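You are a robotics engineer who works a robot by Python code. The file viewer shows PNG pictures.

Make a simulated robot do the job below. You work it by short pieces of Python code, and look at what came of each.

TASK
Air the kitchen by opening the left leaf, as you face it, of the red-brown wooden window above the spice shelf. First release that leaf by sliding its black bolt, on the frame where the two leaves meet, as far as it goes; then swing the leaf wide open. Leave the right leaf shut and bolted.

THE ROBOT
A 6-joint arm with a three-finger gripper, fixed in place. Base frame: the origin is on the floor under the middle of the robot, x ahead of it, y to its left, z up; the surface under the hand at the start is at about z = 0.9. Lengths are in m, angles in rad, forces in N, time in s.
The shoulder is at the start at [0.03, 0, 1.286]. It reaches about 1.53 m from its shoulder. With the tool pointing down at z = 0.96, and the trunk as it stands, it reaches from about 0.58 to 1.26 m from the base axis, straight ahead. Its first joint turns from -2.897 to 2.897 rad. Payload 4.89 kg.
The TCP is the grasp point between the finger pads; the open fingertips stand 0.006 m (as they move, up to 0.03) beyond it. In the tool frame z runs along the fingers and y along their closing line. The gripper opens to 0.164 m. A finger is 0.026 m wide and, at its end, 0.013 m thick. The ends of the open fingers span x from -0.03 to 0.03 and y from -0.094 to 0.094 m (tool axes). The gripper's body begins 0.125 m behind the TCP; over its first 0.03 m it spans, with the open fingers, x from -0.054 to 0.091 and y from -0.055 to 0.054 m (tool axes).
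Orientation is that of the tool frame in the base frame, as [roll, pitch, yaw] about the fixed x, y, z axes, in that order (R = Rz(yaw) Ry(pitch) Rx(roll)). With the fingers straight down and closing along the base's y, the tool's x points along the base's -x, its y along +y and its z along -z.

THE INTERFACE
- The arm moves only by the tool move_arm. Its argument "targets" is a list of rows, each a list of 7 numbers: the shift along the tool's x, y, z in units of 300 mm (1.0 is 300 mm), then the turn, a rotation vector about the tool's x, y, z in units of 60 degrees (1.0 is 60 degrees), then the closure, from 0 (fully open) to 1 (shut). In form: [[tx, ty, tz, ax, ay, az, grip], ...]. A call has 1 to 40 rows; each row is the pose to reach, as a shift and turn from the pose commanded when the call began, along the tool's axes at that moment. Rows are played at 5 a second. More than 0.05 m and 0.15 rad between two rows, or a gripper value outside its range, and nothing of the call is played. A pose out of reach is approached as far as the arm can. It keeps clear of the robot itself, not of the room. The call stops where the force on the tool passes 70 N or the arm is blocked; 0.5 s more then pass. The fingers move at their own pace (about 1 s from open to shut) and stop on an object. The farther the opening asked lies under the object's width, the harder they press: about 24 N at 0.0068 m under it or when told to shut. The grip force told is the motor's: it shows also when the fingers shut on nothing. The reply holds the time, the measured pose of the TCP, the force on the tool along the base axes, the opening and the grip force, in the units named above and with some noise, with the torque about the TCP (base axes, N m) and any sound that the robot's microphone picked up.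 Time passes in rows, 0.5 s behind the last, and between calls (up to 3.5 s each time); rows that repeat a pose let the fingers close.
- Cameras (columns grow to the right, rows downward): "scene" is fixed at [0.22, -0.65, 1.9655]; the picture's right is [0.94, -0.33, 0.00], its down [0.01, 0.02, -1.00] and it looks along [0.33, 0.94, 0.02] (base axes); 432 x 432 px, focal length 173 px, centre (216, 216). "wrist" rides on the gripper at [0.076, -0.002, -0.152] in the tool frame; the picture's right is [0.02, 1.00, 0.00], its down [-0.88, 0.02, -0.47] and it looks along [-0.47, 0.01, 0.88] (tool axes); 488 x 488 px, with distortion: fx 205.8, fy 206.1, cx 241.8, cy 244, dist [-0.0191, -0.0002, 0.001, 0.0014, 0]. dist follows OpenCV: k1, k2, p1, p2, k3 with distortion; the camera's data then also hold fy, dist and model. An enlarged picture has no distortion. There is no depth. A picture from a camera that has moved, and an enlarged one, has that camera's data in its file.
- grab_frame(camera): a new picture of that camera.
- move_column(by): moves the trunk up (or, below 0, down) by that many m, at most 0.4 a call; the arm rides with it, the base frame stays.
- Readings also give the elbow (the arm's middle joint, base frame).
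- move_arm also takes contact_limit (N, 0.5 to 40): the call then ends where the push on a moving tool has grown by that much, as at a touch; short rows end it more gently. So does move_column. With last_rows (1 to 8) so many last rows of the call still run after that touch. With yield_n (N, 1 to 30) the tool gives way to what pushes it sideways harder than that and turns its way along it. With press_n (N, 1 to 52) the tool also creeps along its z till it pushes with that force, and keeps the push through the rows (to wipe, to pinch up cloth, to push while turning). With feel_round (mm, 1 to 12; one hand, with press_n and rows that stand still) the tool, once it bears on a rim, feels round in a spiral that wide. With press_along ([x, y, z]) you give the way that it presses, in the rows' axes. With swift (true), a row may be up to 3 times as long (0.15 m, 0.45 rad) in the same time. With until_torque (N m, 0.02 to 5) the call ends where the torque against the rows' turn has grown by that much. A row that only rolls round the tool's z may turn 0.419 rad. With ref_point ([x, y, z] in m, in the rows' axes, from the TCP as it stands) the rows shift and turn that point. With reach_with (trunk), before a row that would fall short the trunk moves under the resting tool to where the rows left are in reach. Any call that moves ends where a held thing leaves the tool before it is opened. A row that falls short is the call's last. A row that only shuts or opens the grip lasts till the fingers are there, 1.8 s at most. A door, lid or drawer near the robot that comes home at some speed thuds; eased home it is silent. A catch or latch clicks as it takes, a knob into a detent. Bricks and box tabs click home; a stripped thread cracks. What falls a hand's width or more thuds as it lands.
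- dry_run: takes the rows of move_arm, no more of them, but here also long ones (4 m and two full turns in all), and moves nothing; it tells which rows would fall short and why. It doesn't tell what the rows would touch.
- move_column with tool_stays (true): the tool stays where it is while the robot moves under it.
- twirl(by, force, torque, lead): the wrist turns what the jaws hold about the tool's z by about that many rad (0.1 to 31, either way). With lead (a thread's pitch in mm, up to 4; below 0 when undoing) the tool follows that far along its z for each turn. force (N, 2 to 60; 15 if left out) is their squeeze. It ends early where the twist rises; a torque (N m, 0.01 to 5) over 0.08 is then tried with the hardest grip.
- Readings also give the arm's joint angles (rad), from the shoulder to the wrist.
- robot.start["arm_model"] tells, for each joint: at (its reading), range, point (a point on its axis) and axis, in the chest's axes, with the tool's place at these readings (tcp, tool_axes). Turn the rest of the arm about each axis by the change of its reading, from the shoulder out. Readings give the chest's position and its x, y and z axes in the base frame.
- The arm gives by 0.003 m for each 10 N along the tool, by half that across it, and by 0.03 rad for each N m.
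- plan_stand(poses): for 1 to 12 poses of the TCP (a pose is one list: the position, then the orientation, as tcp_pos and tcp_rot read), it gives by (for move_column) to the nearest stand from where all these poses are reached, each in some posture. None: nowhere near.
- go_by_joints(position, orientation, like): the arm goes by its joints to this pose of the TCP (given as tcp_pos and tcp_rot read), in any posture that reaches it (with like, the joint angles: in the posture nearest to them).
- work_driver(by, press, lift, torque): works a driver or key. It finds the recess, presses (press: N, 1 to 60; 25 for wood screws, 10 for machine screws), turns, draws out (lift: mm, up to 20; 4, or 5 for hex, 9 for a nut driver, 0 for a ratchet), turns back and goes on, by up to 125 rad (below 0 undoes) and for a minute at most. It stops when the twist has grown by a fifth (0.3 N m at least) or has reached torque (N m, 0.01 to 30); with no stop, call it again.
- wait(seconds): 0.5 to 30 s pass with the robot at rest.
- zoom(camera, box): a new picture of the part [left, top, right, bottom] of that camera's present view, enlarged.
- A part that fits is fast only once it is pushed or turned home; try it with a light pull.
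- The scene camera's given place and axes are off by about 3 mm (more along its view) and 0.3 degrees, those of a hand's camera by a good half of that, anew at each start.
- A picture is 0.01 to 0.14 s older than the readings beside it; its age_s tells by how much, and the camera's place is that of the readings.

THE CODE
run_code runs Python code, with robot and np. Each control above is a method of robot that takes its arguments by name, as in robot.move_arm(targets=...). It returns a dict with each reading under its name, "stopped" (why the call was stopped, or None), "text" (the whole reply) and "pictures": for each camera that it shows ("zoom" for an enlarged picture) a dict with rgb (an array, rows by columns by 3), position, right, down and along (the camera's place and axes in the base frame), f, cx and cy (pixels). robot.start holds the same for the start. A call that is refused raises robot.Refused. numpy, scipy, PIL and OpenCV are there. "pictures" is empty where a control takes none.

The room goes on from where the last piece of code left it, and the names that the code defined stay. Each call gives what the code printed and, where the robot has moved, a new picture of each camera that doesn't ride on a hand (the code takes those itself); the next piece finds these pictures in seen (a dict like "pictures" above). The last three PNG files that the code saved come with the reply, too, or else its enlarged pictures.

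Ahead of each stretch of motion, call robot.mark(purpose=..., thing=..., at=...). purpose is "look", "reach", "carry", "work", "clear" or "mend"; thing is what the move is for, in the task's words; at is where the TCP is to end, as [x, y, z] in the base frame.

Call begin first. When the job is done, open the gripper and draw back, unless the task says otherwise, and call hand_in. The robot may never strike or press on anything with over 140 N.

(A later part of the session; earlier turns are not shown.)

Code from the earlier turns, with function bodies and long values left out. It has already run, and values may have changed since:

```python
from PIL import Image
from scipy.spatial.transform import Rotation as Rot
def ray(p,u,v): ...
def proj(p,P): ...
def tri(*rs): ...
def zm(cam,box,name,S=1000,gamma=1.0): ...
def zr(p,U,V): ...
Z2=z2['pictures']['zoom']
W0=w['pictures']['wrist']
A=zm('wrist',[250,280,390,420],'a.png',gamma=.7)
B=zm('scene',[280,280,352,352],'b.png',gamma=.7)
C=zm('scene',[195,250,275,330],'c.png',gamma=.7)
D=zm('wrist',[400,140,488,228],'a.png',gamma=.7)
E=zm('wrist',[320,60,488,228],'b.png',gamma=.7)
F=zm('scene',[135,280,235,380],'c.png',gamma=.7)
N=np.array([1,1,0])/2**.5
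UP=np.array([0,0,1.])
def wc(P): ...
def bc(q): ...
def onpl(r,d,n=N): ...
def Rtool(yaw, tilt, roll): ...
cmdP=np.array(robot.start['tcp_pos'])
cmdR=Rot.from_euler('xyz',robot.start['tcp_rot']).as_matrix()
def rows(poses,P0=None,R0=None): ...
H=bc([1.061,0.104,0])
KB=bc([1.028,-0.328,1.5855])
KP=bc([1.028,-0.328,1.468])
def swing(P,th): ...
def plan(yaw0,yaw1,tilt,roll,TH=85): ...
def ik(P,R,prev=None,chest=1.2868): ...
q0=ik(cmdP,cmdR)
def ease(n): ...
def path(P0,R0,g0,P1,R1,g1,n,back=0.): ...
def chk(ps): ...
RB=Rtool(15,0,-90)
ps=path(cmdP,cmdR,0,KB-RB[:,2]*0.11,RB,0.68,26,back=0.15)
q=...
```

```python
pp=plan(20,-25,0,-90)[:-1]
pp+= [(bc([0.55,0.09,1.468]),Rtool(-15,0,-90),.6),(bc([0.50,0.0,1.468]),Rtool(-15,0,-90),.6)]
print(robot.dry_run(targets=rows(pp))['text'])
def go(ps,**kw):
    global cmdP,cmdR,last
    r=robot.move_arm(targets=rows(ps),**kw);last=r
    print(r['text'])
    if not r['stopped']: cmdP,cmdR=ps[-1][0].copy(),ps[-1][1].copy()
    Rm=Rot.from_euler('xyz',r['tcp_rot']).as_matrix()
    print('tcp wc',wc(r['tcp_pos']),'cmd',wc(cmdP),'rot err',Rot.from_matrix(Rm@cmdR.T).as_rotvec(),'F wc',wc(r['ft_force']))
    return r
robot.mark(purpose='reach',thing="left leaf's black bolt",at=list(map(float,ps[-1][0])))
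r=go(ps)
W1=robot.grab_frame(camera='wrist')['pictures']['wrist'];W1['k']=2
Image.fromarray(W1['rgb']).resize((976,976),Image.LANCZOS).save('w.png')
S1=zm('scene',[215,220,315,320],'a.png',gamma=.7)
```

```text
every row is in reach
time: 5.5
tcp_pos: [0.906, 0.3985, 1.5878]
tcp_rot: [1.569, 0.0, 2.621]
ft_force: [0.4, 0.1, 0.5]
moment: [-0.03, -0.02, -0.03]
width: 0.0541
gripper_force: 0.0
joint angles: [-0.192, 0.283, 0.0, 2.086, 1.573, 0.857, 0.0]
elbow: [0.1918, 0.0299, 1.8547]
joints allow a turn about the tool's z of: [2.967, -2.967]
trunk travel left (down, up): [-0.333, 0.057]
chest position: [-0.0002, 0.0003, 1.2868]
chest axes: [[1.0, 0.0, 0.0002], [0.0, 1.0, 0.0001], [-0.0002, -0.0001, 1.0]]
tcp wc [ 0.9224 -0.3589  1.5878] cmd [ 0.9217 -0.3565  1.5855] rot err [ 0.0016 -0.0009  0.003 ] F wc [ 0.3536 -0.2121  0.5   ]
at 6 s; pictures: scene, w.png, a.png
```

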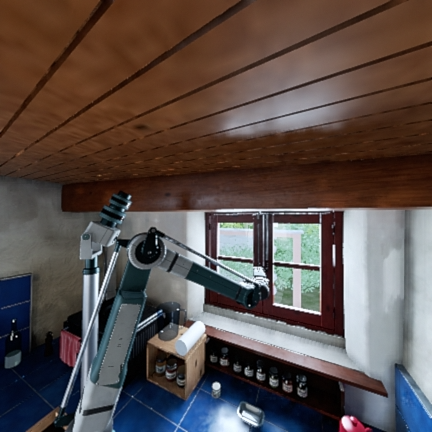

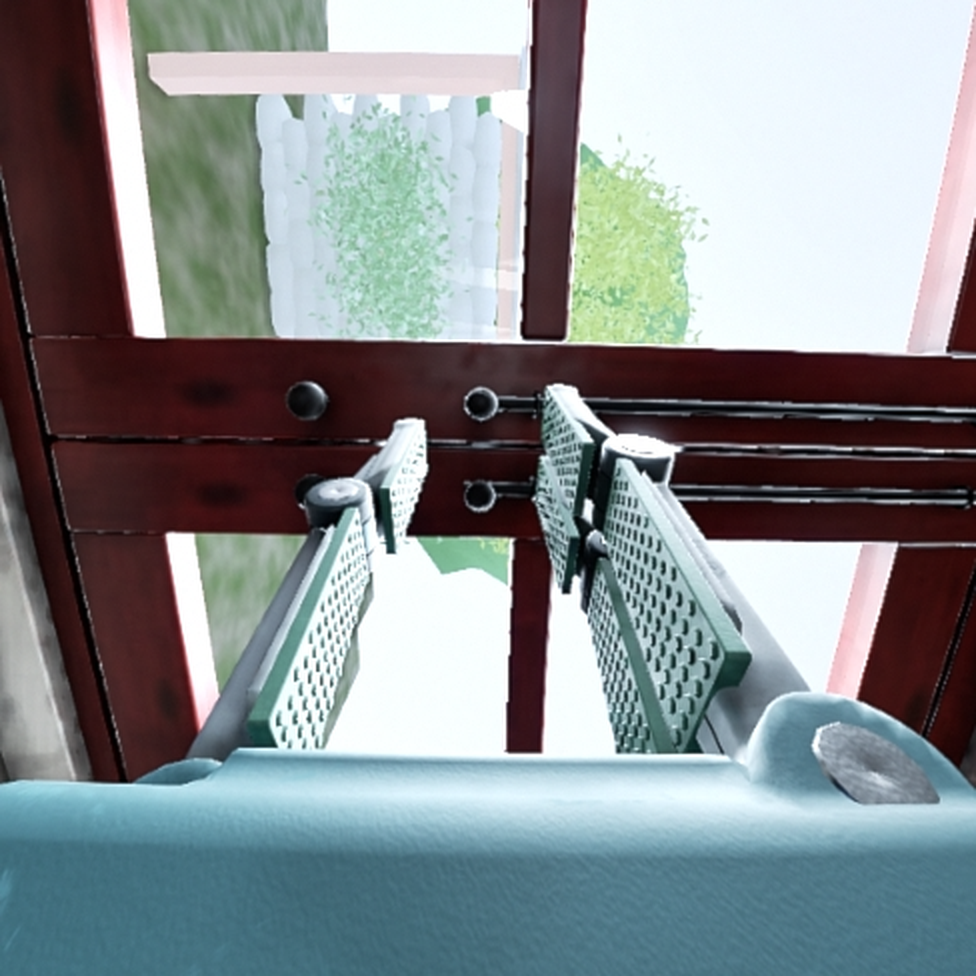

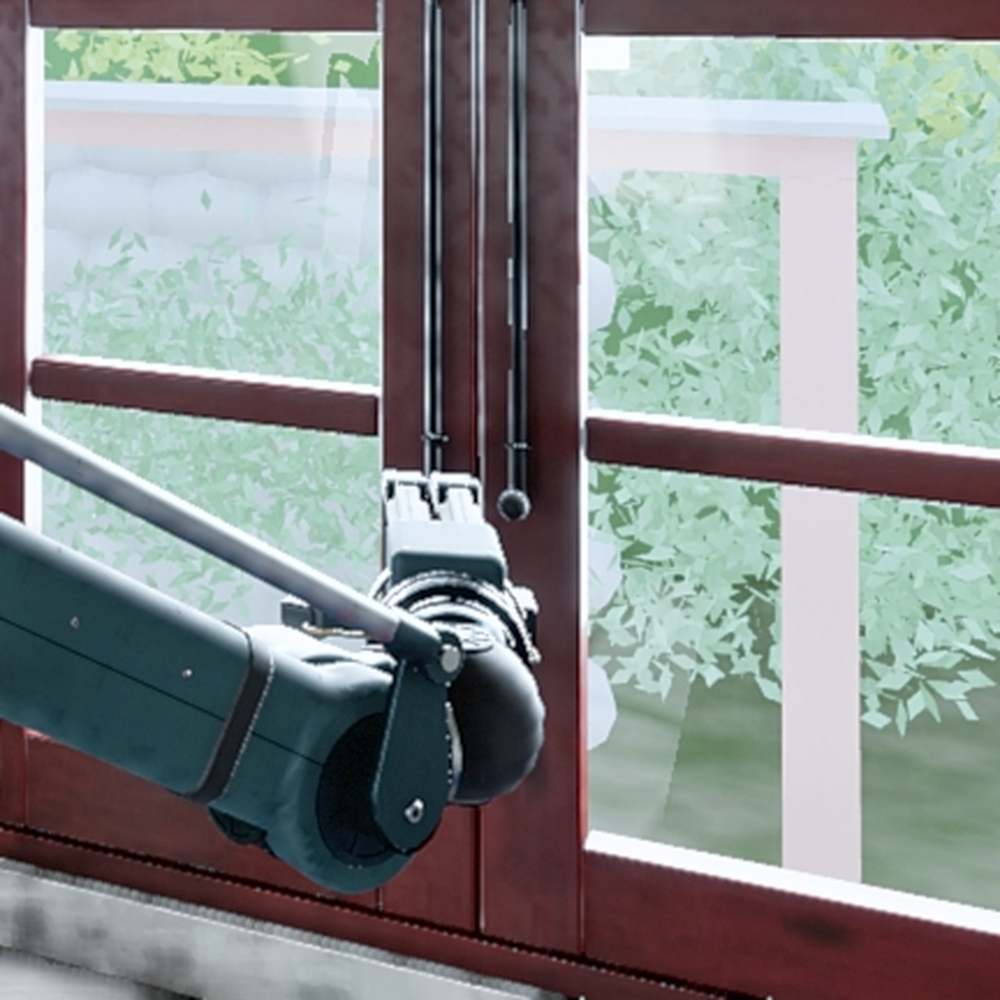

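```python
G=zm('wrist',[130,150,300,320],'a.png',gamma=.7)
G2=zm('wrist',[190,175,290,275],'b.png',gamma=.7)
G3=zm('wrist',[0,140,170,310],'c.png',gamma=.7)
print(wc(G['position']))
```

```text
[ 0.7553 -0.3236  1.5848]
at 6 s; pictures: a.png, b.png, c.png
```

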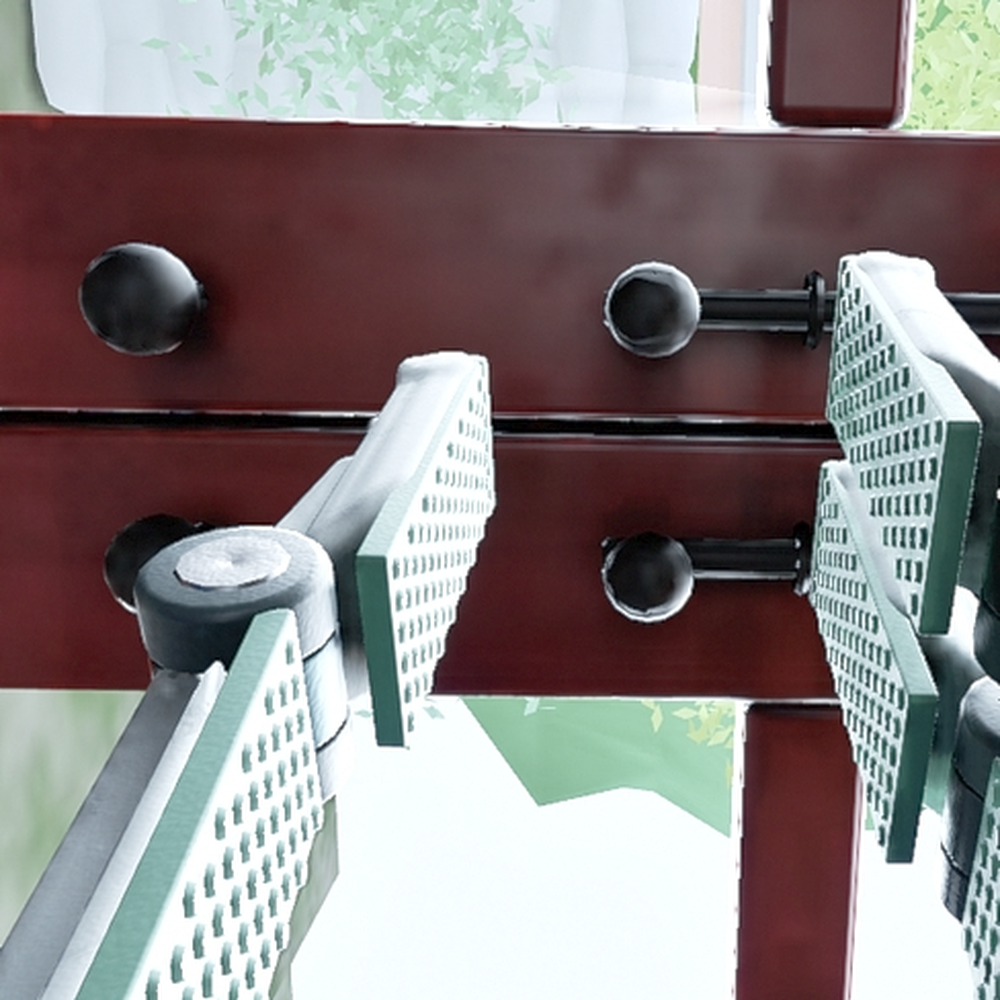

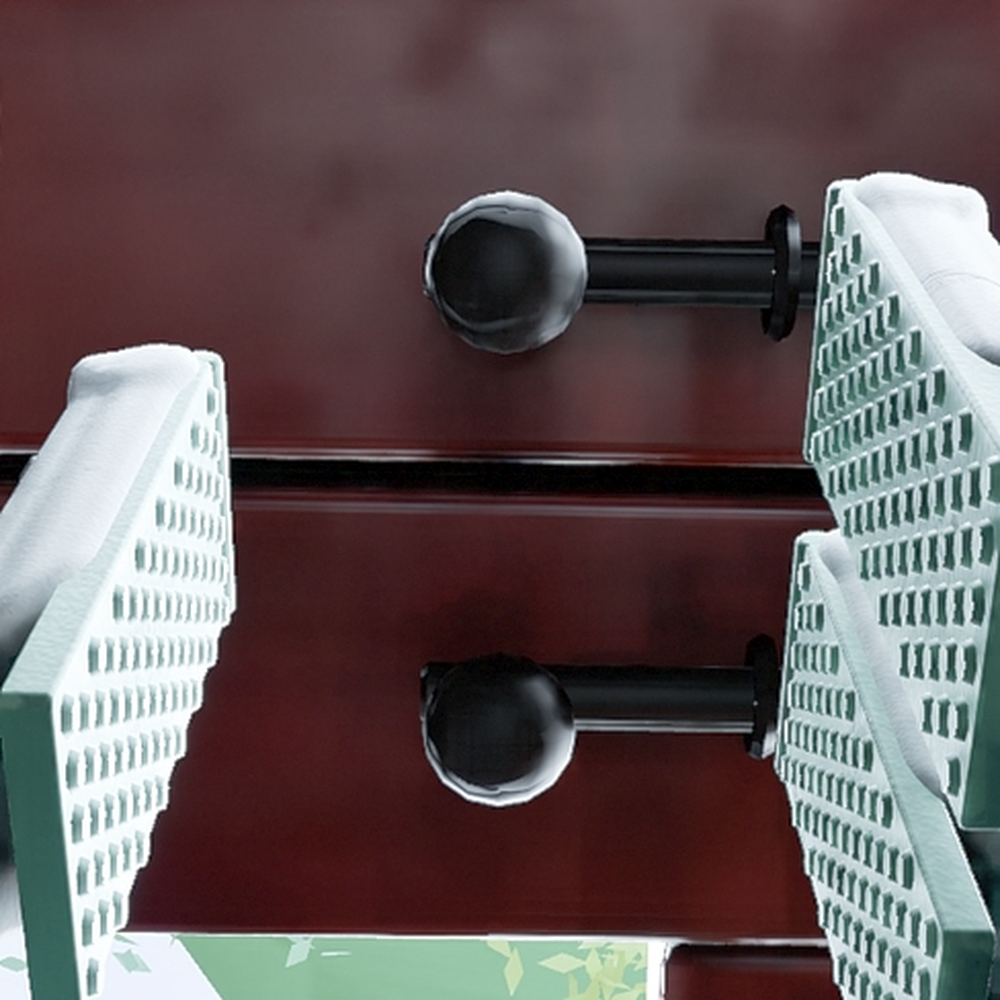

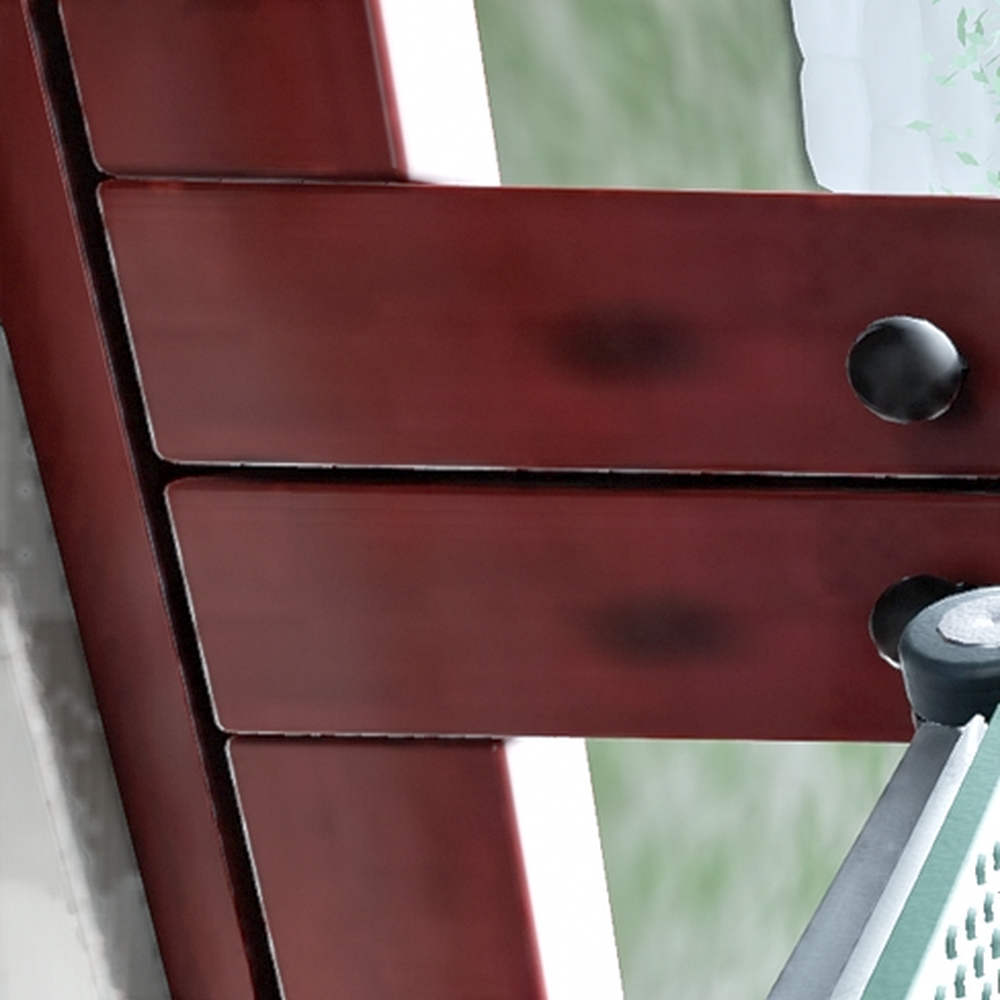

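```python
obs={'Lbolt':[zr(G2,507,272),zr(Z2,385,894)],'Rbolt':[zr(G2,500,731),zr(Z2,504,910)],'Lknob':[zr(G,140,299),zr(C,784,437)],
'Rknob':[zr(G,162,566),zr(C,893,455),zr(A,866,472)],'Rknob_ww':[zr(G,162,566),zr(A,866,472)],
'Rleaf_bl':[zr(G3,165,480),zr(C,853,790),zr(A,743,158)],'Rleaf_bl_ww':[zr(G3,165,480),zr(A,743,158)],
'Rjoint':[zr(G3,225,735),zr(C,977,820),zr(A,641,217)],'knot_m':[zr(G3,665,630),zr(C,918,589),zr(A,789,362)],'knot_l':[zr(G3,622,345),zr(C,789,563)],
'guideL':[zr(G2,783,272),zr(Z2,393,815)],'munt_lo':[zr(G,772,125),zr(Z2,319,816)],'Rmunt_lo':[zr(G,745,703),zr(Z2,605,848)]}
for n,o in obs.items():
    P,e=tri(*o);print(n,wc(P),e)
P,_=tri(*obs['Lbolt']);print('dia bolt',np.linalg.norm(onpl(zr(G2,507,191),P@N)-onpl(zr(G2,507,353),P@N)))
P,_=tri(*obs['Lknob']);print('dia knob',np.linalg.norm(onpl(zr(G,140,242),P@N)-onpl(zr(G,140,356),P@N)))
Pm=np.array(last['tcp_pos']);Rm=Rot.from_euler('xyz',last['tcp_rot']).as_matrix()
def tl(P): return Rm.T@(P-Pm)
for n,(u,v,y) in {'single tip a':(487,358,-.027),'single tip b':(494,505,-.027),'single base a':(386,556,-.027),'single base b':(405,745,-.027),'d1 tip a':(841,258,.027),'d1 tip b':(826,420,.027),'d2 tip a':(822,463,.027),'d2 tip b':(809,597,.027),'d1 base a':(947,421,.027),'d1 base b':(920,633,.027),'d2 base a':(908,695,.027),'d2 base b':(886,862,.027)}.items():
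    print(n,tl(onpl(zr(G,u,v),(Pm+Rm[:,1]*y)@Rm[:,1],Rm[:,1])))
```

```text
Lbolt [ 1.026  -0.3297  1.5859] [0.001, 0.001]
Rbolt [ 1.0274 -0.3921  1.5855] [0.0, 0.0]
Lknob [ 1.0199 -0.3301  1.4729] [0.0017, 0.0017]
Rknob [ 1.0307 -0.3932  1.4694] [0.0015, 0.0025, 0.0022]
Rknob_ww [ 1.0389 -0.3953  1.4666] [0.0011, 0.0011]
Rleaf_bl [ 1.0716 -0.3634  1.2449] [0.0035, 0.004, 0.0006]
Rleaf_bl_ww [ 1.0853 -0.3665  1.2338] [0.001, 0.001]
Rjoint [ 1.0701 -0.4372  1.2463] [0.004, 0.0051, 0.0012]
knot_m [ 1.0642 -0.4033  1.3805] [0.0037, 0.0046, 0.0014]
knot_l [ 1.0659 -0.3248  1.379 ] [0.0031, 0.0031]
guideL [ 1.0474 -0.3296  1.6242] [0.0007, 0.0007]
munt_lo [ 1.0658 -0.2848  1.6143] [0.0017, 0.0017]
Rmunt_lo [ 1.0714 -0.4386  1.6132] [0.0001, 0.0001]
dia bolt 0.020547081112274154
dia knob 0.024142051165780217
single tip a [ 0.0194 -0.027   0.0169]
single tip b [-0.0045 -0.027   0.0168]
single base a [ 0.0247 -0.027  -0.0544]
single base b [ 0.0028 -0.027  -0.0542]
d1 tip a [0.03   0.027  0.0381]
d1 tip b [0.0024 0.027  0.038 ]
d2 tip a [-0.0055  0.027   0.038 ]
d2 tip b [-0.0326  0.027   0.0386]
d1 base a [ 0.0334  0.027  -0.0397]
d1 base b [ 0.0093  0.027  -0.0412]
d2 base a [ 0.0002  0.027  -0.04  ]
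d2 base b [-0.0237  0.027  -0.041 ]
at 6 s; pictures: none, as the robot has not moved
```

```python
from scipy.optimize import least_squares
for p in (A,D,E,W0): p['Rt']=Rot.from_euler('xyz',robot.start['tcp_rot']).as_matrix();p['id']=0
for p in (G,G2,G3,W1): p['Rt']=Rm.copy();p['id']=1
OB={'Lbolt':[(G2,507,272),(Z2,385,894),(C,783,243)],'Rbolt':[(G2,500,731),(Z2,504,910),(C,890,257)],'Lknob':[(G,140,299),(C,784,437)],
'Rknob':[(G,162,566),(C,893,455),(A,866,472)],
'p_Rleaf_bl':[(G3,165,480),(C,853,790),(A,743,158)],'p_Lleaf_br':[(G3,161,462),(C,845,787)],'p_Ljoint':[(G3,100,177),(C,724,758)],
'p_Rjoint':[(G3,225,735),(C,977,820),(A,641,217)],'p_knot_m':[(G3,665,630),(C,918,589),(A,789,362)],'p_knot_l':[(G3,622,345),(C,789,563)],
'guideL':[(G2,783,272),(Z2,393,815)],'munt_lo':[(G,772,125),(Z2,319,816)],'Rmunt_lo':[(G,745,703),(Z2,605,848)],
'p_Rleaf_br':[(A,188,474),(B,752,692)],'p_Rjr':[(A,269,432),(B,571,648)],'p_knot_r':[(A,254,638),(B,668,392)],'p_knot_b':[(A,459,405),(B,235,458)],
'hingeR_top':[(A,211,662),(B,754,403)],'hingeR_bot':[(A,197,576),(B,757,532)],'sill_r':[(A,103,387),(B,915,964)],
'crate_fr':[(E,217,566),(F,521,792)],'crate_fl':[(E,749,124),(F,124,622)],'crate_bl':[(E,884,485),(F,366,428)],'crate_br':[(E,386,840),(F,716,545)],'sill_l':[(E,774,930),(F,683,316)]}
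def cray(p,u,v,x):
    o,d=zr(p,u,v)
    if 'Rt' in p:
        Rt=p['Rt'];i=12+6*p['id']
        return o+Rt@x[6:9]+x[i:i+3],Rot.from_rotvec(Rt@x[9:12]+x[i+3:i+6]).apply(d)
    return o+x[0:3],Rot.from_rotvec(x[3:6]).apply(d)
NV=8;NP=12+6*NV
def BA():
    names=list(OB);x0=np.concatenate([np.zeros(NP)]+[tri(*[zr(*o) for o in OB[n]])[0] for n in names])
    sig=np.array([.004]*3+[.005]*3+[.002]*3+[.003]*3+([.0005]*3+[.001]*3)*NV)
    def res(x):
        r=[x[:NP]/sig]
        for j,n in enumerate(names):
            P=x[NP+3*j:NP+3+3*j]
            for ob in OB[n]:
                o,d=cray(*ob,x);r.append(np.cross(P-o,d)/(0.0005 if ('bolt' in n or 'Lknob' in n) else 0.001))
        return np.concatenate(r)
    s=least_squares(res,x0,loss='soft_l1');x=s.x
    print('cost',s.cost,x[:12])
    return x,{n:x[NP+3*j:NP+3+3*j] for j,n in enumerate(names)}
X,PT=BA()
for n,P in PT.items(): print(n,wc(P))
dpl=np.mean([wc(P)[0] for n,P in PT.items() if n.startswith('p_knot')]);print(dpl)
print('hingeL',wc(onpl(cray(C,180,445,X),dpl-.004)))
```

```text
cost 10.398788499097808 [-0.0016 -0.0037  0.0012 -0.001  -0.0059 -0.0021 -0.0007  0.0013 -0.0005
  0.0001 -0.0012  0.0019]
Lbolt [ 1.0389 -0.3319  1.5865]
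Rbolt [ 1.038  -0.396   1.5865]
Lknob [ 1.0404 -0.3318  1.4673]
Rknob [ 1.0415 -0.3969  1.467 ]
p_Rleaf_bl [ 1.0764 -0.3666  1.244 ]
p_Lleaf_br [ 1.0752 -0.362   1.2453]
p_Ljoint [ 1.0746 -0.2871  1.2464]
p_Rjoint [ 1.0758 -0.4411  1.2446]
p_knot_m [ 1.0737 -0.407   1.3775]
p_knot_l [ 1.0753 -0.3277  1.3765]
guideL [ 1.0581 -0.3321  1.6262]
munt_lo [ 1.0767 -0.2863  1.616 ]
Rmunt_lo [ 1.0812 -0.4434  1.6152]
p_Rleaf_br [ 1.077  -0.8262  1.2434]
p_Rjr [ 1.081  -0.7529  1.2425]
p_knot_r [ 1.0728 -0.7928  1.379 ]
p_knot_b [ 1.0726 -0.6036  1.3032]
hingeR_top [ 1.0691 -0.8268  1.3829]
hingeR_bot [ 1.0706 -0.828   1.3228]
sill_r [ 1.063  -0.8858  1.1443]
crate_fr [ 0.5658 -0.0136  1.1352]
crate_fl [0.5634 0.3035 1.1394]
crate_bl [0.8016 0.2992 1.1439]
crate_br [ 0.8053 -0.0162  1.1402]
sill_l [1.0646 0.1584 1.1405]
1.0736170932607145
hingeL [1.0696 0.1013 1.38  ]
at 6 s; pictures: none, as the robot has not moved
```

```python
KB=PT['Lbolt'].copy();KP=PT['Lknob'].copy()
cmdP=np.array(last['tcp_pos'])
tgt=KB-RB[:,2]*0.022
robot.mark(purpose='reach',thing="left leaf's black bolt",at=list(map(float,tgt)))
r=go(path(cmdP,cmdR,0.68,tgt,RB,0.72,9))
def wz(box,name,id,gamma=.7):
    p=zm('wrist',box,name,gamma=gamma);p['Rt']=Rot.from_euler('xyz',last['tcp_rot']).as_matrix();p['id']=id;return p
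J=wz([180,190,300,310],'a.png',2)
J2=wz([50,130,300,380],'b.png',2)
```

```text
time: 7.8
tcp_pos: [0.9579, 0.4822, 1.5872]
tcp_rot: [1.572, -0.001, 2.614]
ft_force: [0.0, 0.3, 0.1]
moment: [0.03, -0.01, 0.01]
width: 0.0472
gripper_force: 0.1
joint angles: [-0.283, 0.386, 0.0, 2.044, 1.569, 0.761, 0.002]
elbow: [0.243, 0.0625, 1.8351]
joints allow a turn about the tool's z of: [2.967, -2.967]
trunk travel left (down, up): [-0.333, 0.057]
chest position: [-0.0, 0.0004, 1.2868]
chest axes: [[1.0, 0.0, 0.0001], [0.0, 1.0, 0.0], [-0.0001, 0.0, 1.0]]
tcp wc [ 1.0183 -0.3364  1.5872] cmd [ 1.0176 -0.3376  1.5865] rot err [-0.0005  0.0015 -0.004 ] F wc [0.2121 0.2121 0.1   ]
at 8 s; pictures: scene, a.png, b.png
```

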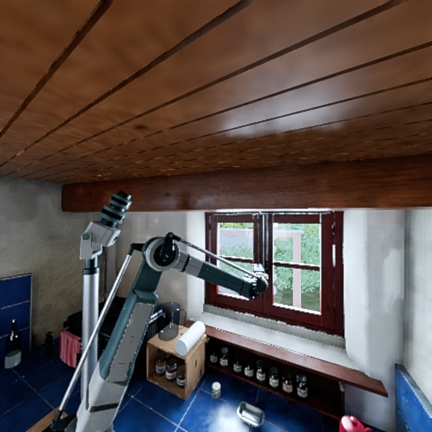

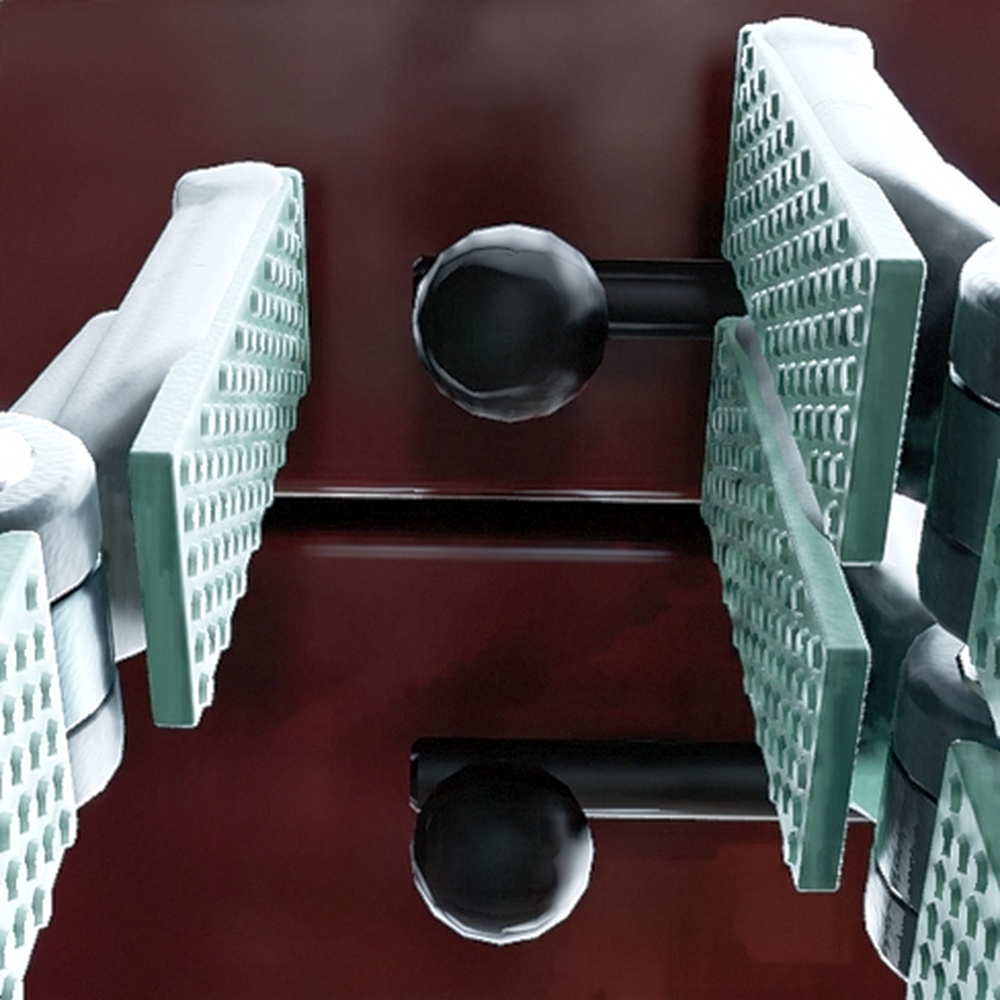

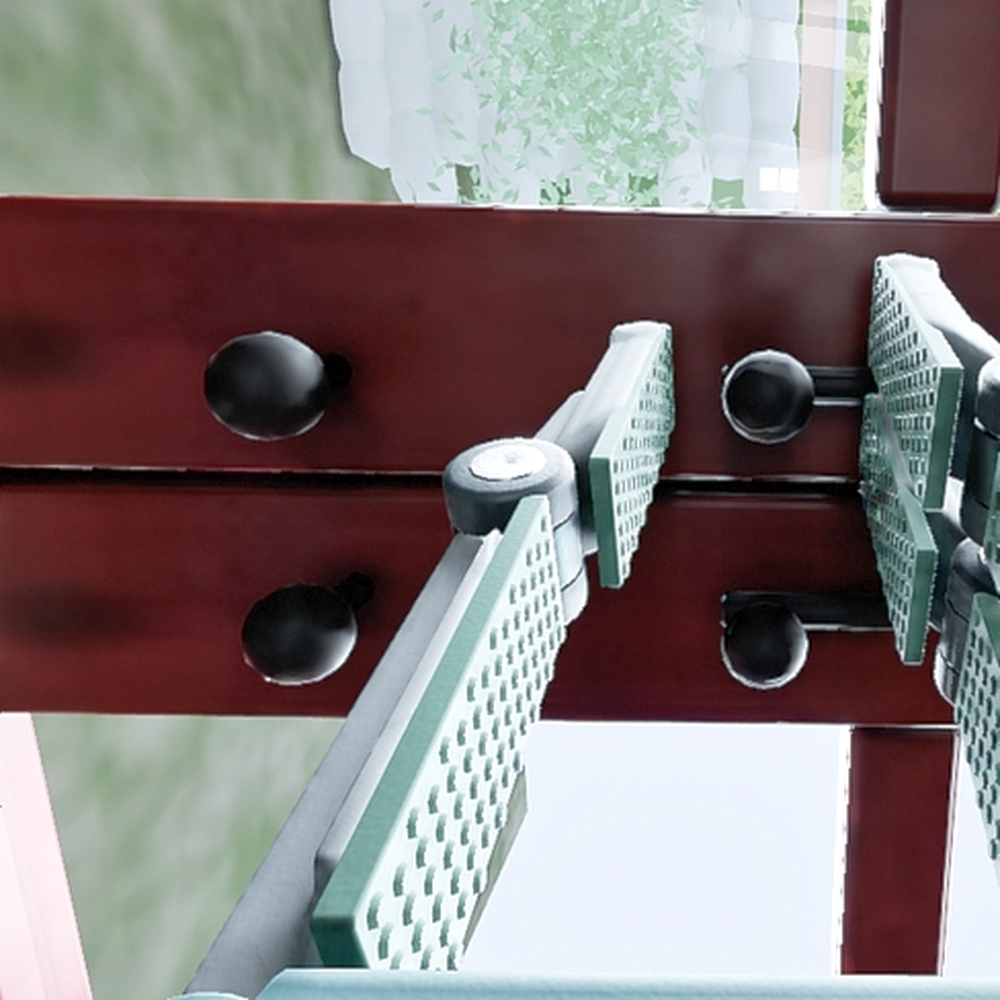

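```python
OB['Lbolt'].append((J,511,323));OB['Rbolt'].append((J,503,853));OB['Lknob'].append((J2,267,386));OB['Rknob'].append((J2,299,634))
OB['Rmunt_lo'].append((J2,849,727));OB['munt_lo'].append((J2,880,208))
X,PT=BA()
for n in ['Lbolt','Rbolt','Lknob','Rknob','p_knot_l','p_knot_m','p_knot_r','guideL','hingeR_top']: print(n,wc(PT[n]))
Pm=np.array(last['tcp_pos']);Rm=Rot.from_euler('xyz',last['tcp_rot']).as_matrix()
print('bolt in tool',tl(PT['Lbolt']))
print('dia',np.linalg.norm(onpl(zr(J,511,224),1.039)-onpl(zr(J,511,422),1.039)),np.linalg.norm(onpl(zr(G2,507,191),1.039)-onpl(zr(G2,507,353),1.039)))
for n,(u,v,y) in {'single tip a':(303,168,-.0236),'single tip b':(311,385,-.0236),'d1 tip a':(739,26,.0236),'d1 tip b':(721,255,.0236),'d2 tip a':(716,318,.0236),'d2 tip b':(701,515,.0236)}.items():
    print(n,tl(onpl(cray(J,u,v,X),(Pm+Rm[:,1]*y)@Rm[:,1],Rm[:,1])))
K0=zm('scene',[245,202,281,238],'a.png',gamma=.6)
```

```text
cost 13.500196455655598 [-0.0015 -0.0039  0.0012 -0.0015 -0.0057 -0.002  -0.0007  0.0017 -0.0004
  0.0013 -0.0008  0.0017]
Lbolt [ 1.0385 -0.3319  1.5857]
Rbolt [ 1.0381 -0.3959  1.5857]
Lknob [ 1.0404 -0.3318  1.4664]
Rknob [ 1.042  -0.3968  1.4657]
p_knot_l [ 1.0751 -0.3277  1.3756]
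p_knot_m [ 1.0734 -0.4071  1.3766]
p_knot_r [ 1.0728 -0.7929  1.3782]
guideL [ 1.0579 -0.3321  1.6254]
hingeR_top [ 1.0691 -0.8269  1.3821]
bolt in tool [-0.0008 -0.0015  0.0207]
dia 0.02217183300039207 0.021534782512151972
single tip a [ 0.0174 -0.0236  0.0181]
single tip b [-0.0073 -0.0236  0.0171]
d1 tip a [0.0274 0.0236 0.0406]
d1 tip b [-0.0002  0.0236  0.0401]
d2 tip a [-0.0084  0.0236  0.0401]
d2 tip b [-0.0359  0.0236  0.0391]
at 8 s; pictures: a.png
```

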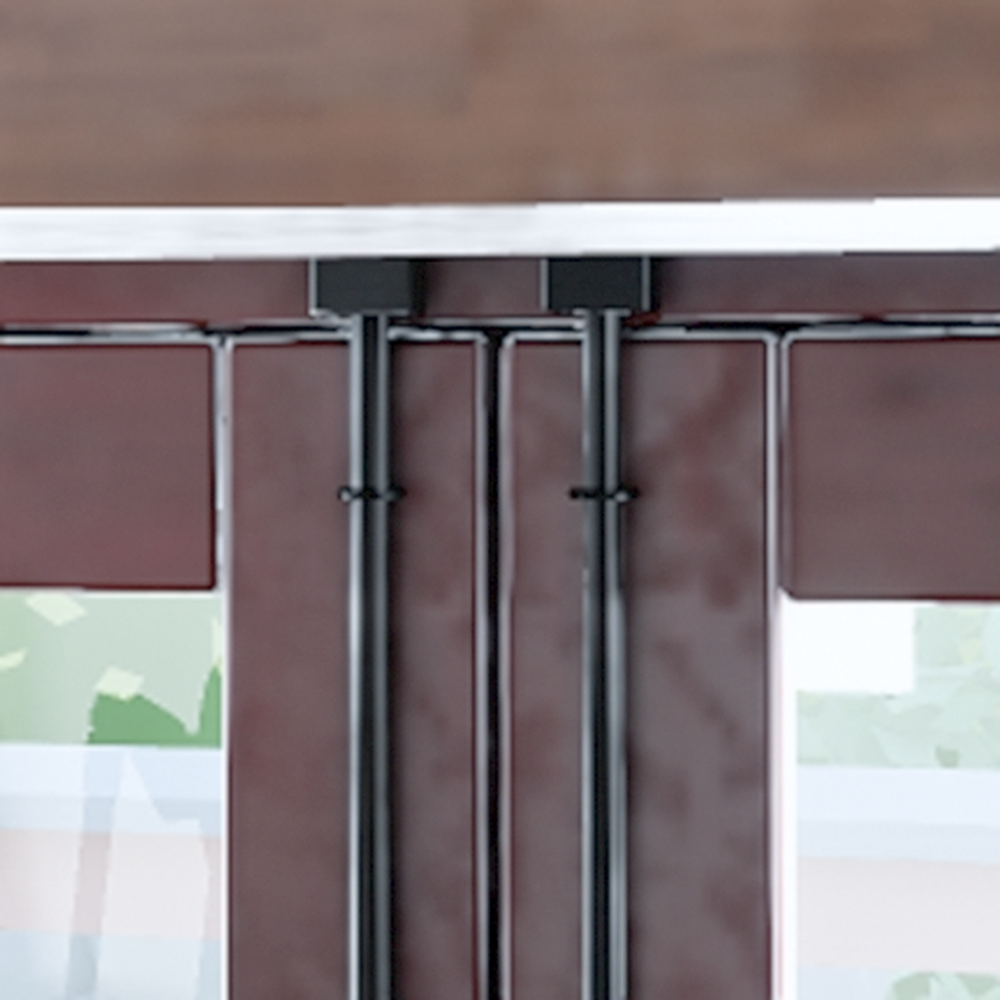

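```python
robot.mark(purpose='work',thing="left leaf's black bolt",at=list(map(float,cmdP-UP*0.035)))
r=go([(cmdP,cmdR,1.0)])
Pb0=cmdP.copy()
r=go([(cmdP-UP*0.0025*i,cmdR,1.0) for i in range(1,25)],contact_limit=18)
K1=zm('scene',[245,202,281,238],'a.png',gamma=.6)
J3=wz([100,130,350,380],'b.png',3)
```

```text
time: 8.5
tcp_pos: [0.9579, 0.4821, 1.587]
tcp_rot: [1.572, -0.001, 2.614]
ft_force: [1.2, 0.4, -1.2]
mean force: [0.01, 0.12, 0.09]
moment: [0.08, -0.1, -0.04]
width: 0.0215
gripper_force: 23.8
joint angles: [-0.283, 0.386, 0.0, 2.046, 1.571, 0.761, 0.0]
elbow: [0.243, 0.0625, 1.8351]
joints allow a turn about the tool's z of: [2.967, -2.967]
trunk travel left (down, up): [-0.333, 0.057]
chest position: [0.0001, 0.0004, 1.2868]
chest axes: [[1.0, 0.0, 0.0], [0.0, 1.0, 0.0], [0.0, 0.0, 1.0]]
tcp wc [ 1.0182 -0.3364  1.587 ] cmd [ 1.0176 -0.3376  1.5865] rot err [-0.0005  0.0015 -0.004 ] F wc [ 1.1314 -0.5657 -1.2   ]
time: 12.2
tcp_pos: [0.9585, 0.4825, 1.554]
tcp_rot: [1.556, 0.002, 2.613]
ft_force: [0.5, 0.6, 3.6]
moment: [0.18, -0.08, 0.05]
width: 0.0215
gripper_force: 23.6
joint angles: [-0.283, 0.415, 0.0, 2.103, 1.592, 0.759, -0.016]
elbow: [0.2607, 0.0636, 1.826]
joints allow a turn about the tool's z of: [2.967, -2.967]
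trunk travel left (down, up): [-0.333, 0.057]
chest position: [-0.0, 0.0003, 1.2867]
chest axes: [[1.0, 0.0, 0.0001], [0.0, 1.0, 0.0], [-0.0001, 0.0, 1.0]]
stopped in row 16: the force on the tool changed by as much as was asked; the commanded pose now lies on the row's line, as far along as the tool got
tcp wc [ 1.0189 -0.3366  1.554 ] cmd [ 1.0176 -0.3376  1.5865] rot err [ 0.0118 -0.0092 -0.005 ] F wc [0.7778 0.0707 3.6   ]
at 12 s; pictures: scene, a.png, b.png
```

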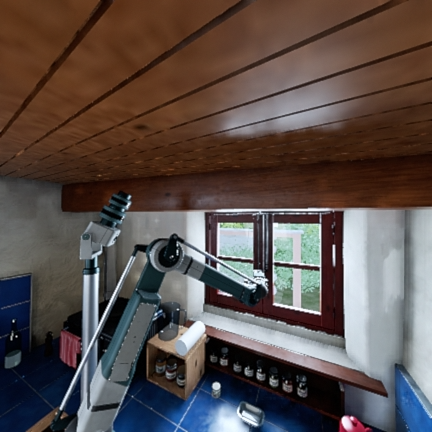

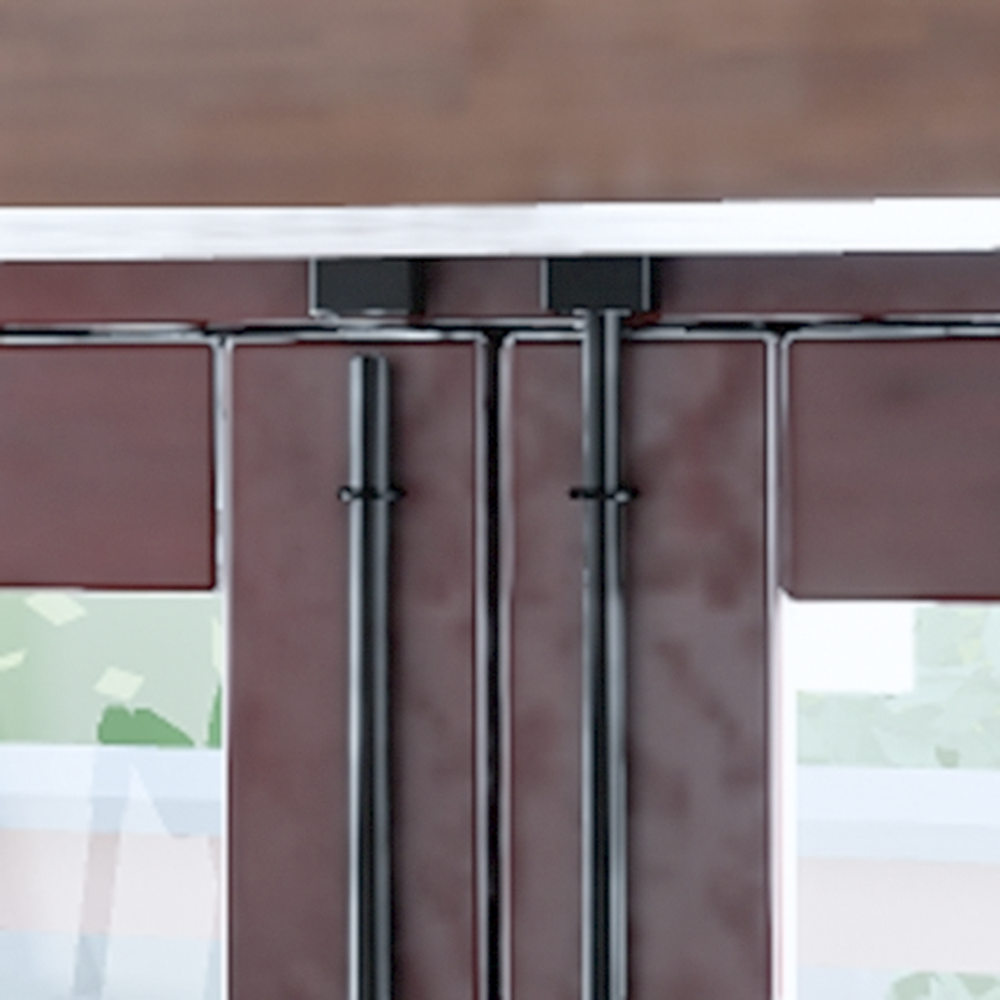

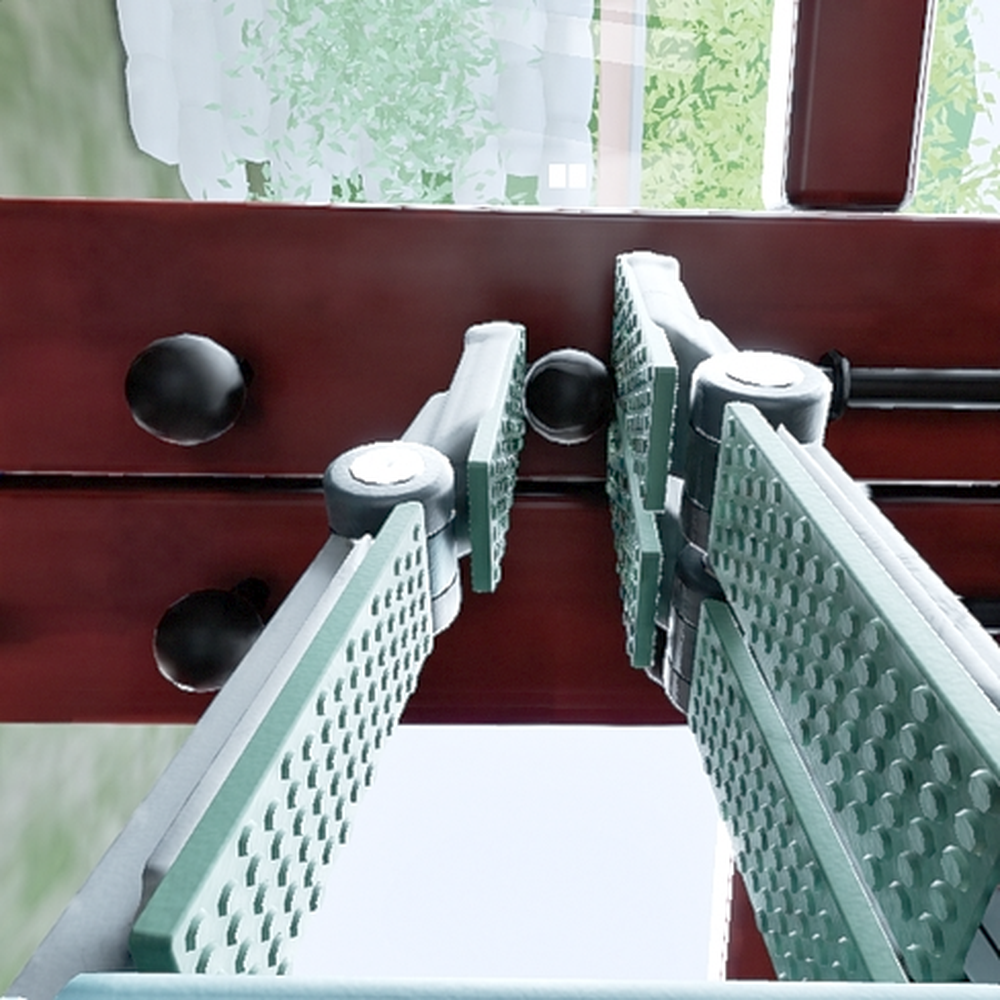

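```python
cmdP=Pb0.copy();cmdP[2]=1.553
KP=PT['Lknob'].copy()
RP=Rtool(25,0,-90)
tgt=KP-RP[:,2]*0.0175+UP*0.001
gO=0.69
c=[cmdP,cmdP-RB[:,2]*0.055,cmdP-RB[:,2]*0.045-UP*0.02,tgt-RP[:,2]*0.05+UP*0.02,tgt-RP[:,2]*0.065,tgt]
from math import comb
def bez(c,s):
    n=len(c)-1;return sum(comb(n,i)*s**i*(1-s)**(n-i)*np.array(p) for i,p in enumerate(c))
ss=0.5*ease(14)+0.5*np.linspace(0,1,15)[1:]
ps=[(bez(c,s),Rtool(15+10*(3*s*s-2*s**3),0,-90),gO) for s in ss]
for P,R,g in ps: print(wc(P+R[:,2]*0.029).round(3))
robot.mark(purpose='clear',thing="left leaf's black bolt",at=list(map(float,cmdP)))
r=go([(cmdP,cmdR,gO)])
robot.mark(purpose='reach',thing="left leaf's pull knob",at=list(map(float,tgt)))
r=go(ps)
J4=wz([180,190,300,310],'a.png',4)
J5=wz([100,100,400,400],'b.png',4)
```

```text
[ 1.035 -0.333  1.553]
[ 1.025 -0.336  1.551]
[ 1.016 -0.338  1.547]
[ 1.009 -0.34   1.541]
[ 1.005 -0.342  1.533]
[ 1.003 -0.344  1.522]
[ 1.003 -0.345  1.51 ]
[ 1.004 -0.346  1.498]
[ 1.007 -0.346  1.488]
[ 1.011 -0.345  1.479]
[ 1.018 -0.342  1.473]
[ 1.028 -0.338  1.469]
[ 1.039 -0.332  1.468]
[ 1.051 -0.327  1.467]
time: 12.9
tcp_pos: [0.9576, 0.4822, 1.5547]
tcp_rot: [1.563, 0.004, 2.612]
ft_force: [0.1, 0.4, -0.4]
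mean force: [0.14, 0.09, 1.81]
moment: [0.01, -0.03, 0.0]
width: 0.0509
gripper_force: 0.0
joint angles: [-0.283, 0.414, 0.0, 2.101, 1.581, 0.759, -0.01]
elbow: [0.2576, 0.065, 1.8297]
joints allow a turn about the tool's z of: [2.967, -2.967]
trunk travel left (down, up): [-0.333, 0.057]
chest position: [0.0001, 0.0004, 1.2868]
chest axes: [[1.0, 0.0, 0.0], [0.0, 1.0, 0.0], [0.0, 0.0, 1.0]]
tcp wc [ 1.0181 -0.3362  1.5547] cmd [ 1.0176 -0.3376  1.553 ] rot err [ 0.0047 -0.0074 -0.006 ] F wc [ 0.3536  0.2121 -0.4   ]
time: 16.2
tcp_pos: [0.9635, 0.4861, 1.4685]
tcp_rot: [1.57, 0.0, 2.791]
ft_force: [-0.1, -0.8, 0.2]
moment: [-0.04, 0.0, -0.03]
width: 0.0509
gripper_force: 0.0
joint angles: [-0.244, 0.557, 0.0, 2.197, 1.571, 0.976, 0.0]
elbow: [0.3335, 0.076, 1.7874]
joints allow a turn about the tool's z of: [2.967, -2.967]
trunk travel left (down, up): [-0.333, 0.057]
chest position: [-0.0002, 0.0002, 1.2868]
chest axes: [[1.0, 0.0, 0.0003], [0.0, 1.0, 0.0002], [-0.0003, -0.0002, 1.0]]
tcp wc [ 1.025  -0.3376  1.4685] cmd [ 1.0245 -0.3392  1.4674] rot err [ 0.0007 -0.0003 -0.0015] F wc [-0.6364 -0.495   0.2   ]
at 16 s; pictures: scene, a.png, b.png
```

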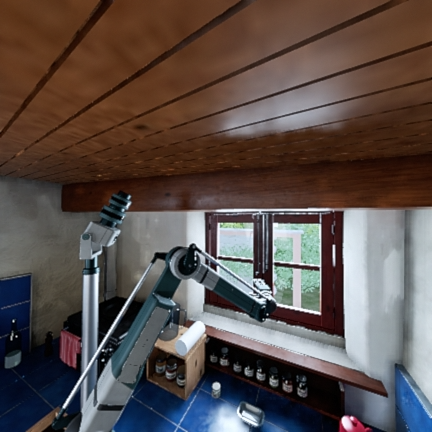

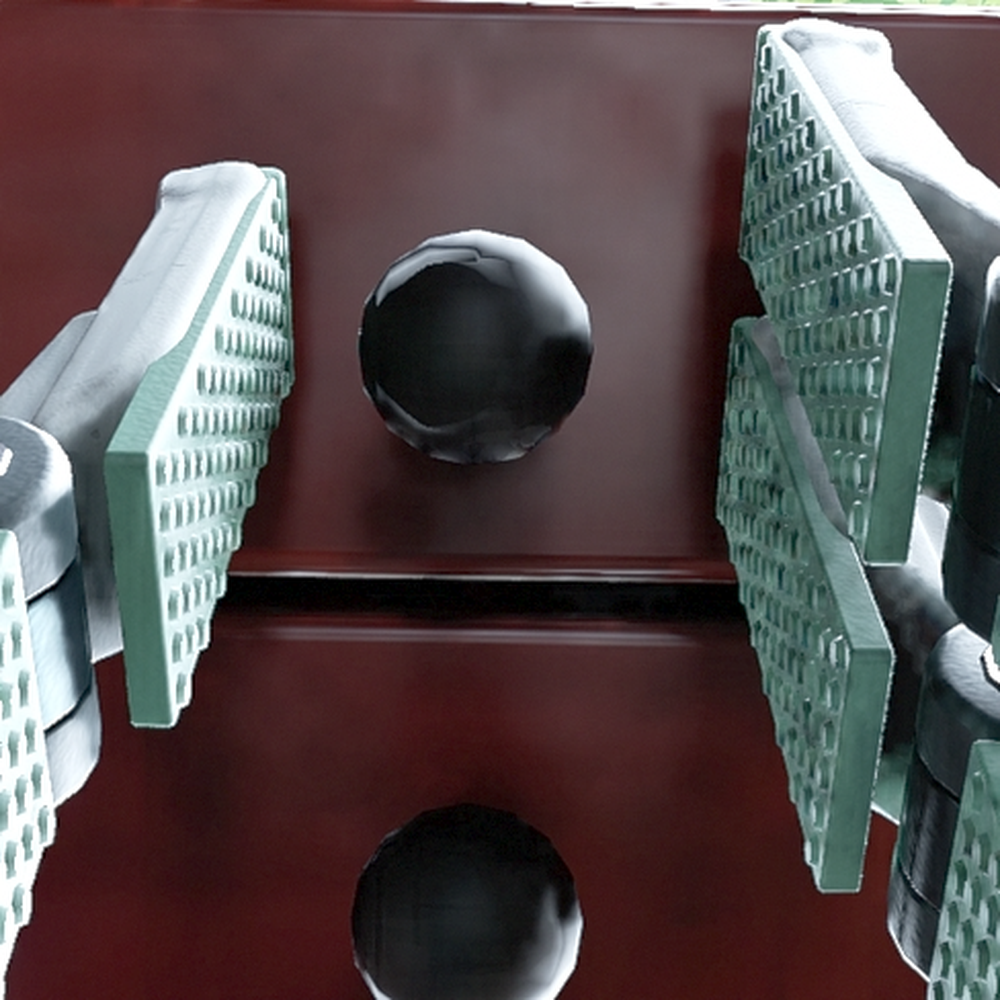

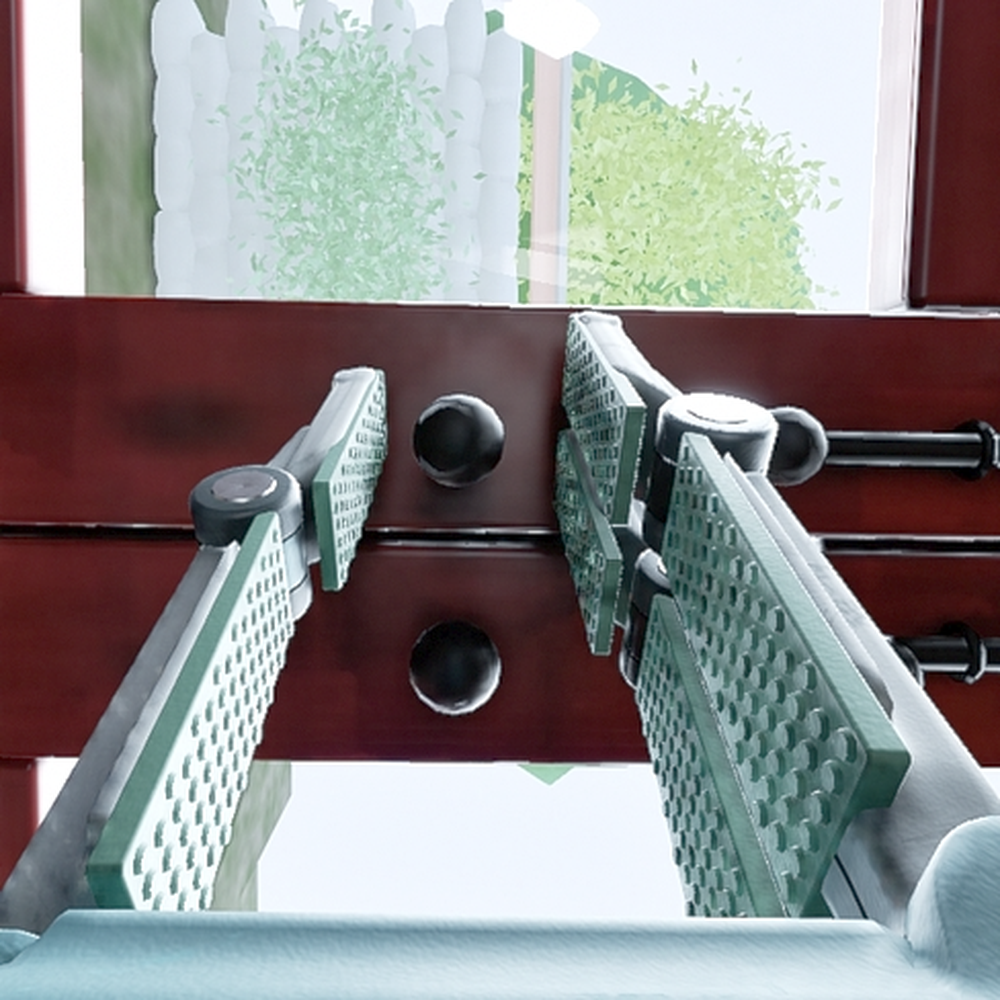

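```python
OB['Lknob']+= [(J4,476,347),(J3,186,389)];OB['Rknob'].append((J5,456,668))
X,PT=BA()
for n in ['Lbolt','Rbolt','Lknob','Rknob','p_knot_l','p_knot_m','p_knot_r','guideL','hingeR_top','hingeR_bot','p_Lleaf_br','p_Rleaf_bl','sill_l','sill_r']: print(n,wc(PT[n]))
Pm=np.array(last['tcp_pos']);Rm=Rot.from_euler('xyz',last['tcp_rot']).as_matrix()
kt=tl(PT['Lknob']);print('knob in tool',kt)
dh=np.mean([wc(PT[n])[0] for n in ('hingeR_top','hingeR_bot')])
print('hingeL',wc(onpl(cray(C,180,445,X),dh)),'mirror',wc(PT['Lbolt'])[1]+wc(PT['Rbolt'])[1]-wc(PT['hingeR_top'])[1])
print('leaf bottom',wc(PT['p_Lleaf_br']))
Q1=zm('scene',[170,315,220,365],'a.png',gamma=.9)
Q2=zm('scene',[196,205,226,305],'b.png',gamma=.6)
print('roll',wc(tri(cray(E,333,521,X),cray(F,462,678,X))[0]),'handle',wc(tri(cray(E,790,660,X),cray(F,503,303,X))[0]))
```

```text
cost 13.944345935114907 [-0.0015 -0.0042  0.0013 -0.002  -0.0059 -0.0019 -0.0008  0.0015 -0.0001
  0.0016 -0.0012  0.0015]
Lbolt [ 1.0389 -0.3321  1.5853]
Rbolt [ 1.0385 -0.3961  1.5853]
Lknob [ 1.0412 -0.3321  1.4657]
Rknob [ 1.0418 -0.3969  1.4656]
p_knot_l [ 1.0756 -0.3279  1.375 ]
p_knot_m [ 1.0739 -0.4073  1.376 ]
p_knot_r [ 1.0733 -0.7934  1.3778]
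guideL [ 1.0582 -0.3322  1.625 ]
hingeR_top [ 1.0696 -0.8274  1.3817]
hingeR_bot [ 1.0709 -0.8287  1.3216]
p_Lleaf_br [ 1.075  -0.3624  1.2439]
p_Rleaf_bl [ 1.0763 -0.367   1.2425]
sill_l [1.0637 0.1579 1.1391]
sill_r [ 1.0631 -0.8866  1.1431]
knob in tool [-0.0018 -0.0029  0.017 ]
hingeL [1.0703 0.1016 1.378 ] mirror 0.09924291395496487
leaf bottom [ 1.075  -0.3624  1.2439]
roll [0.5693 0.0315 1.1836] handle [0.7315 0.1175 1.3145]
at 16 s; pictures: a.png, b.png
```

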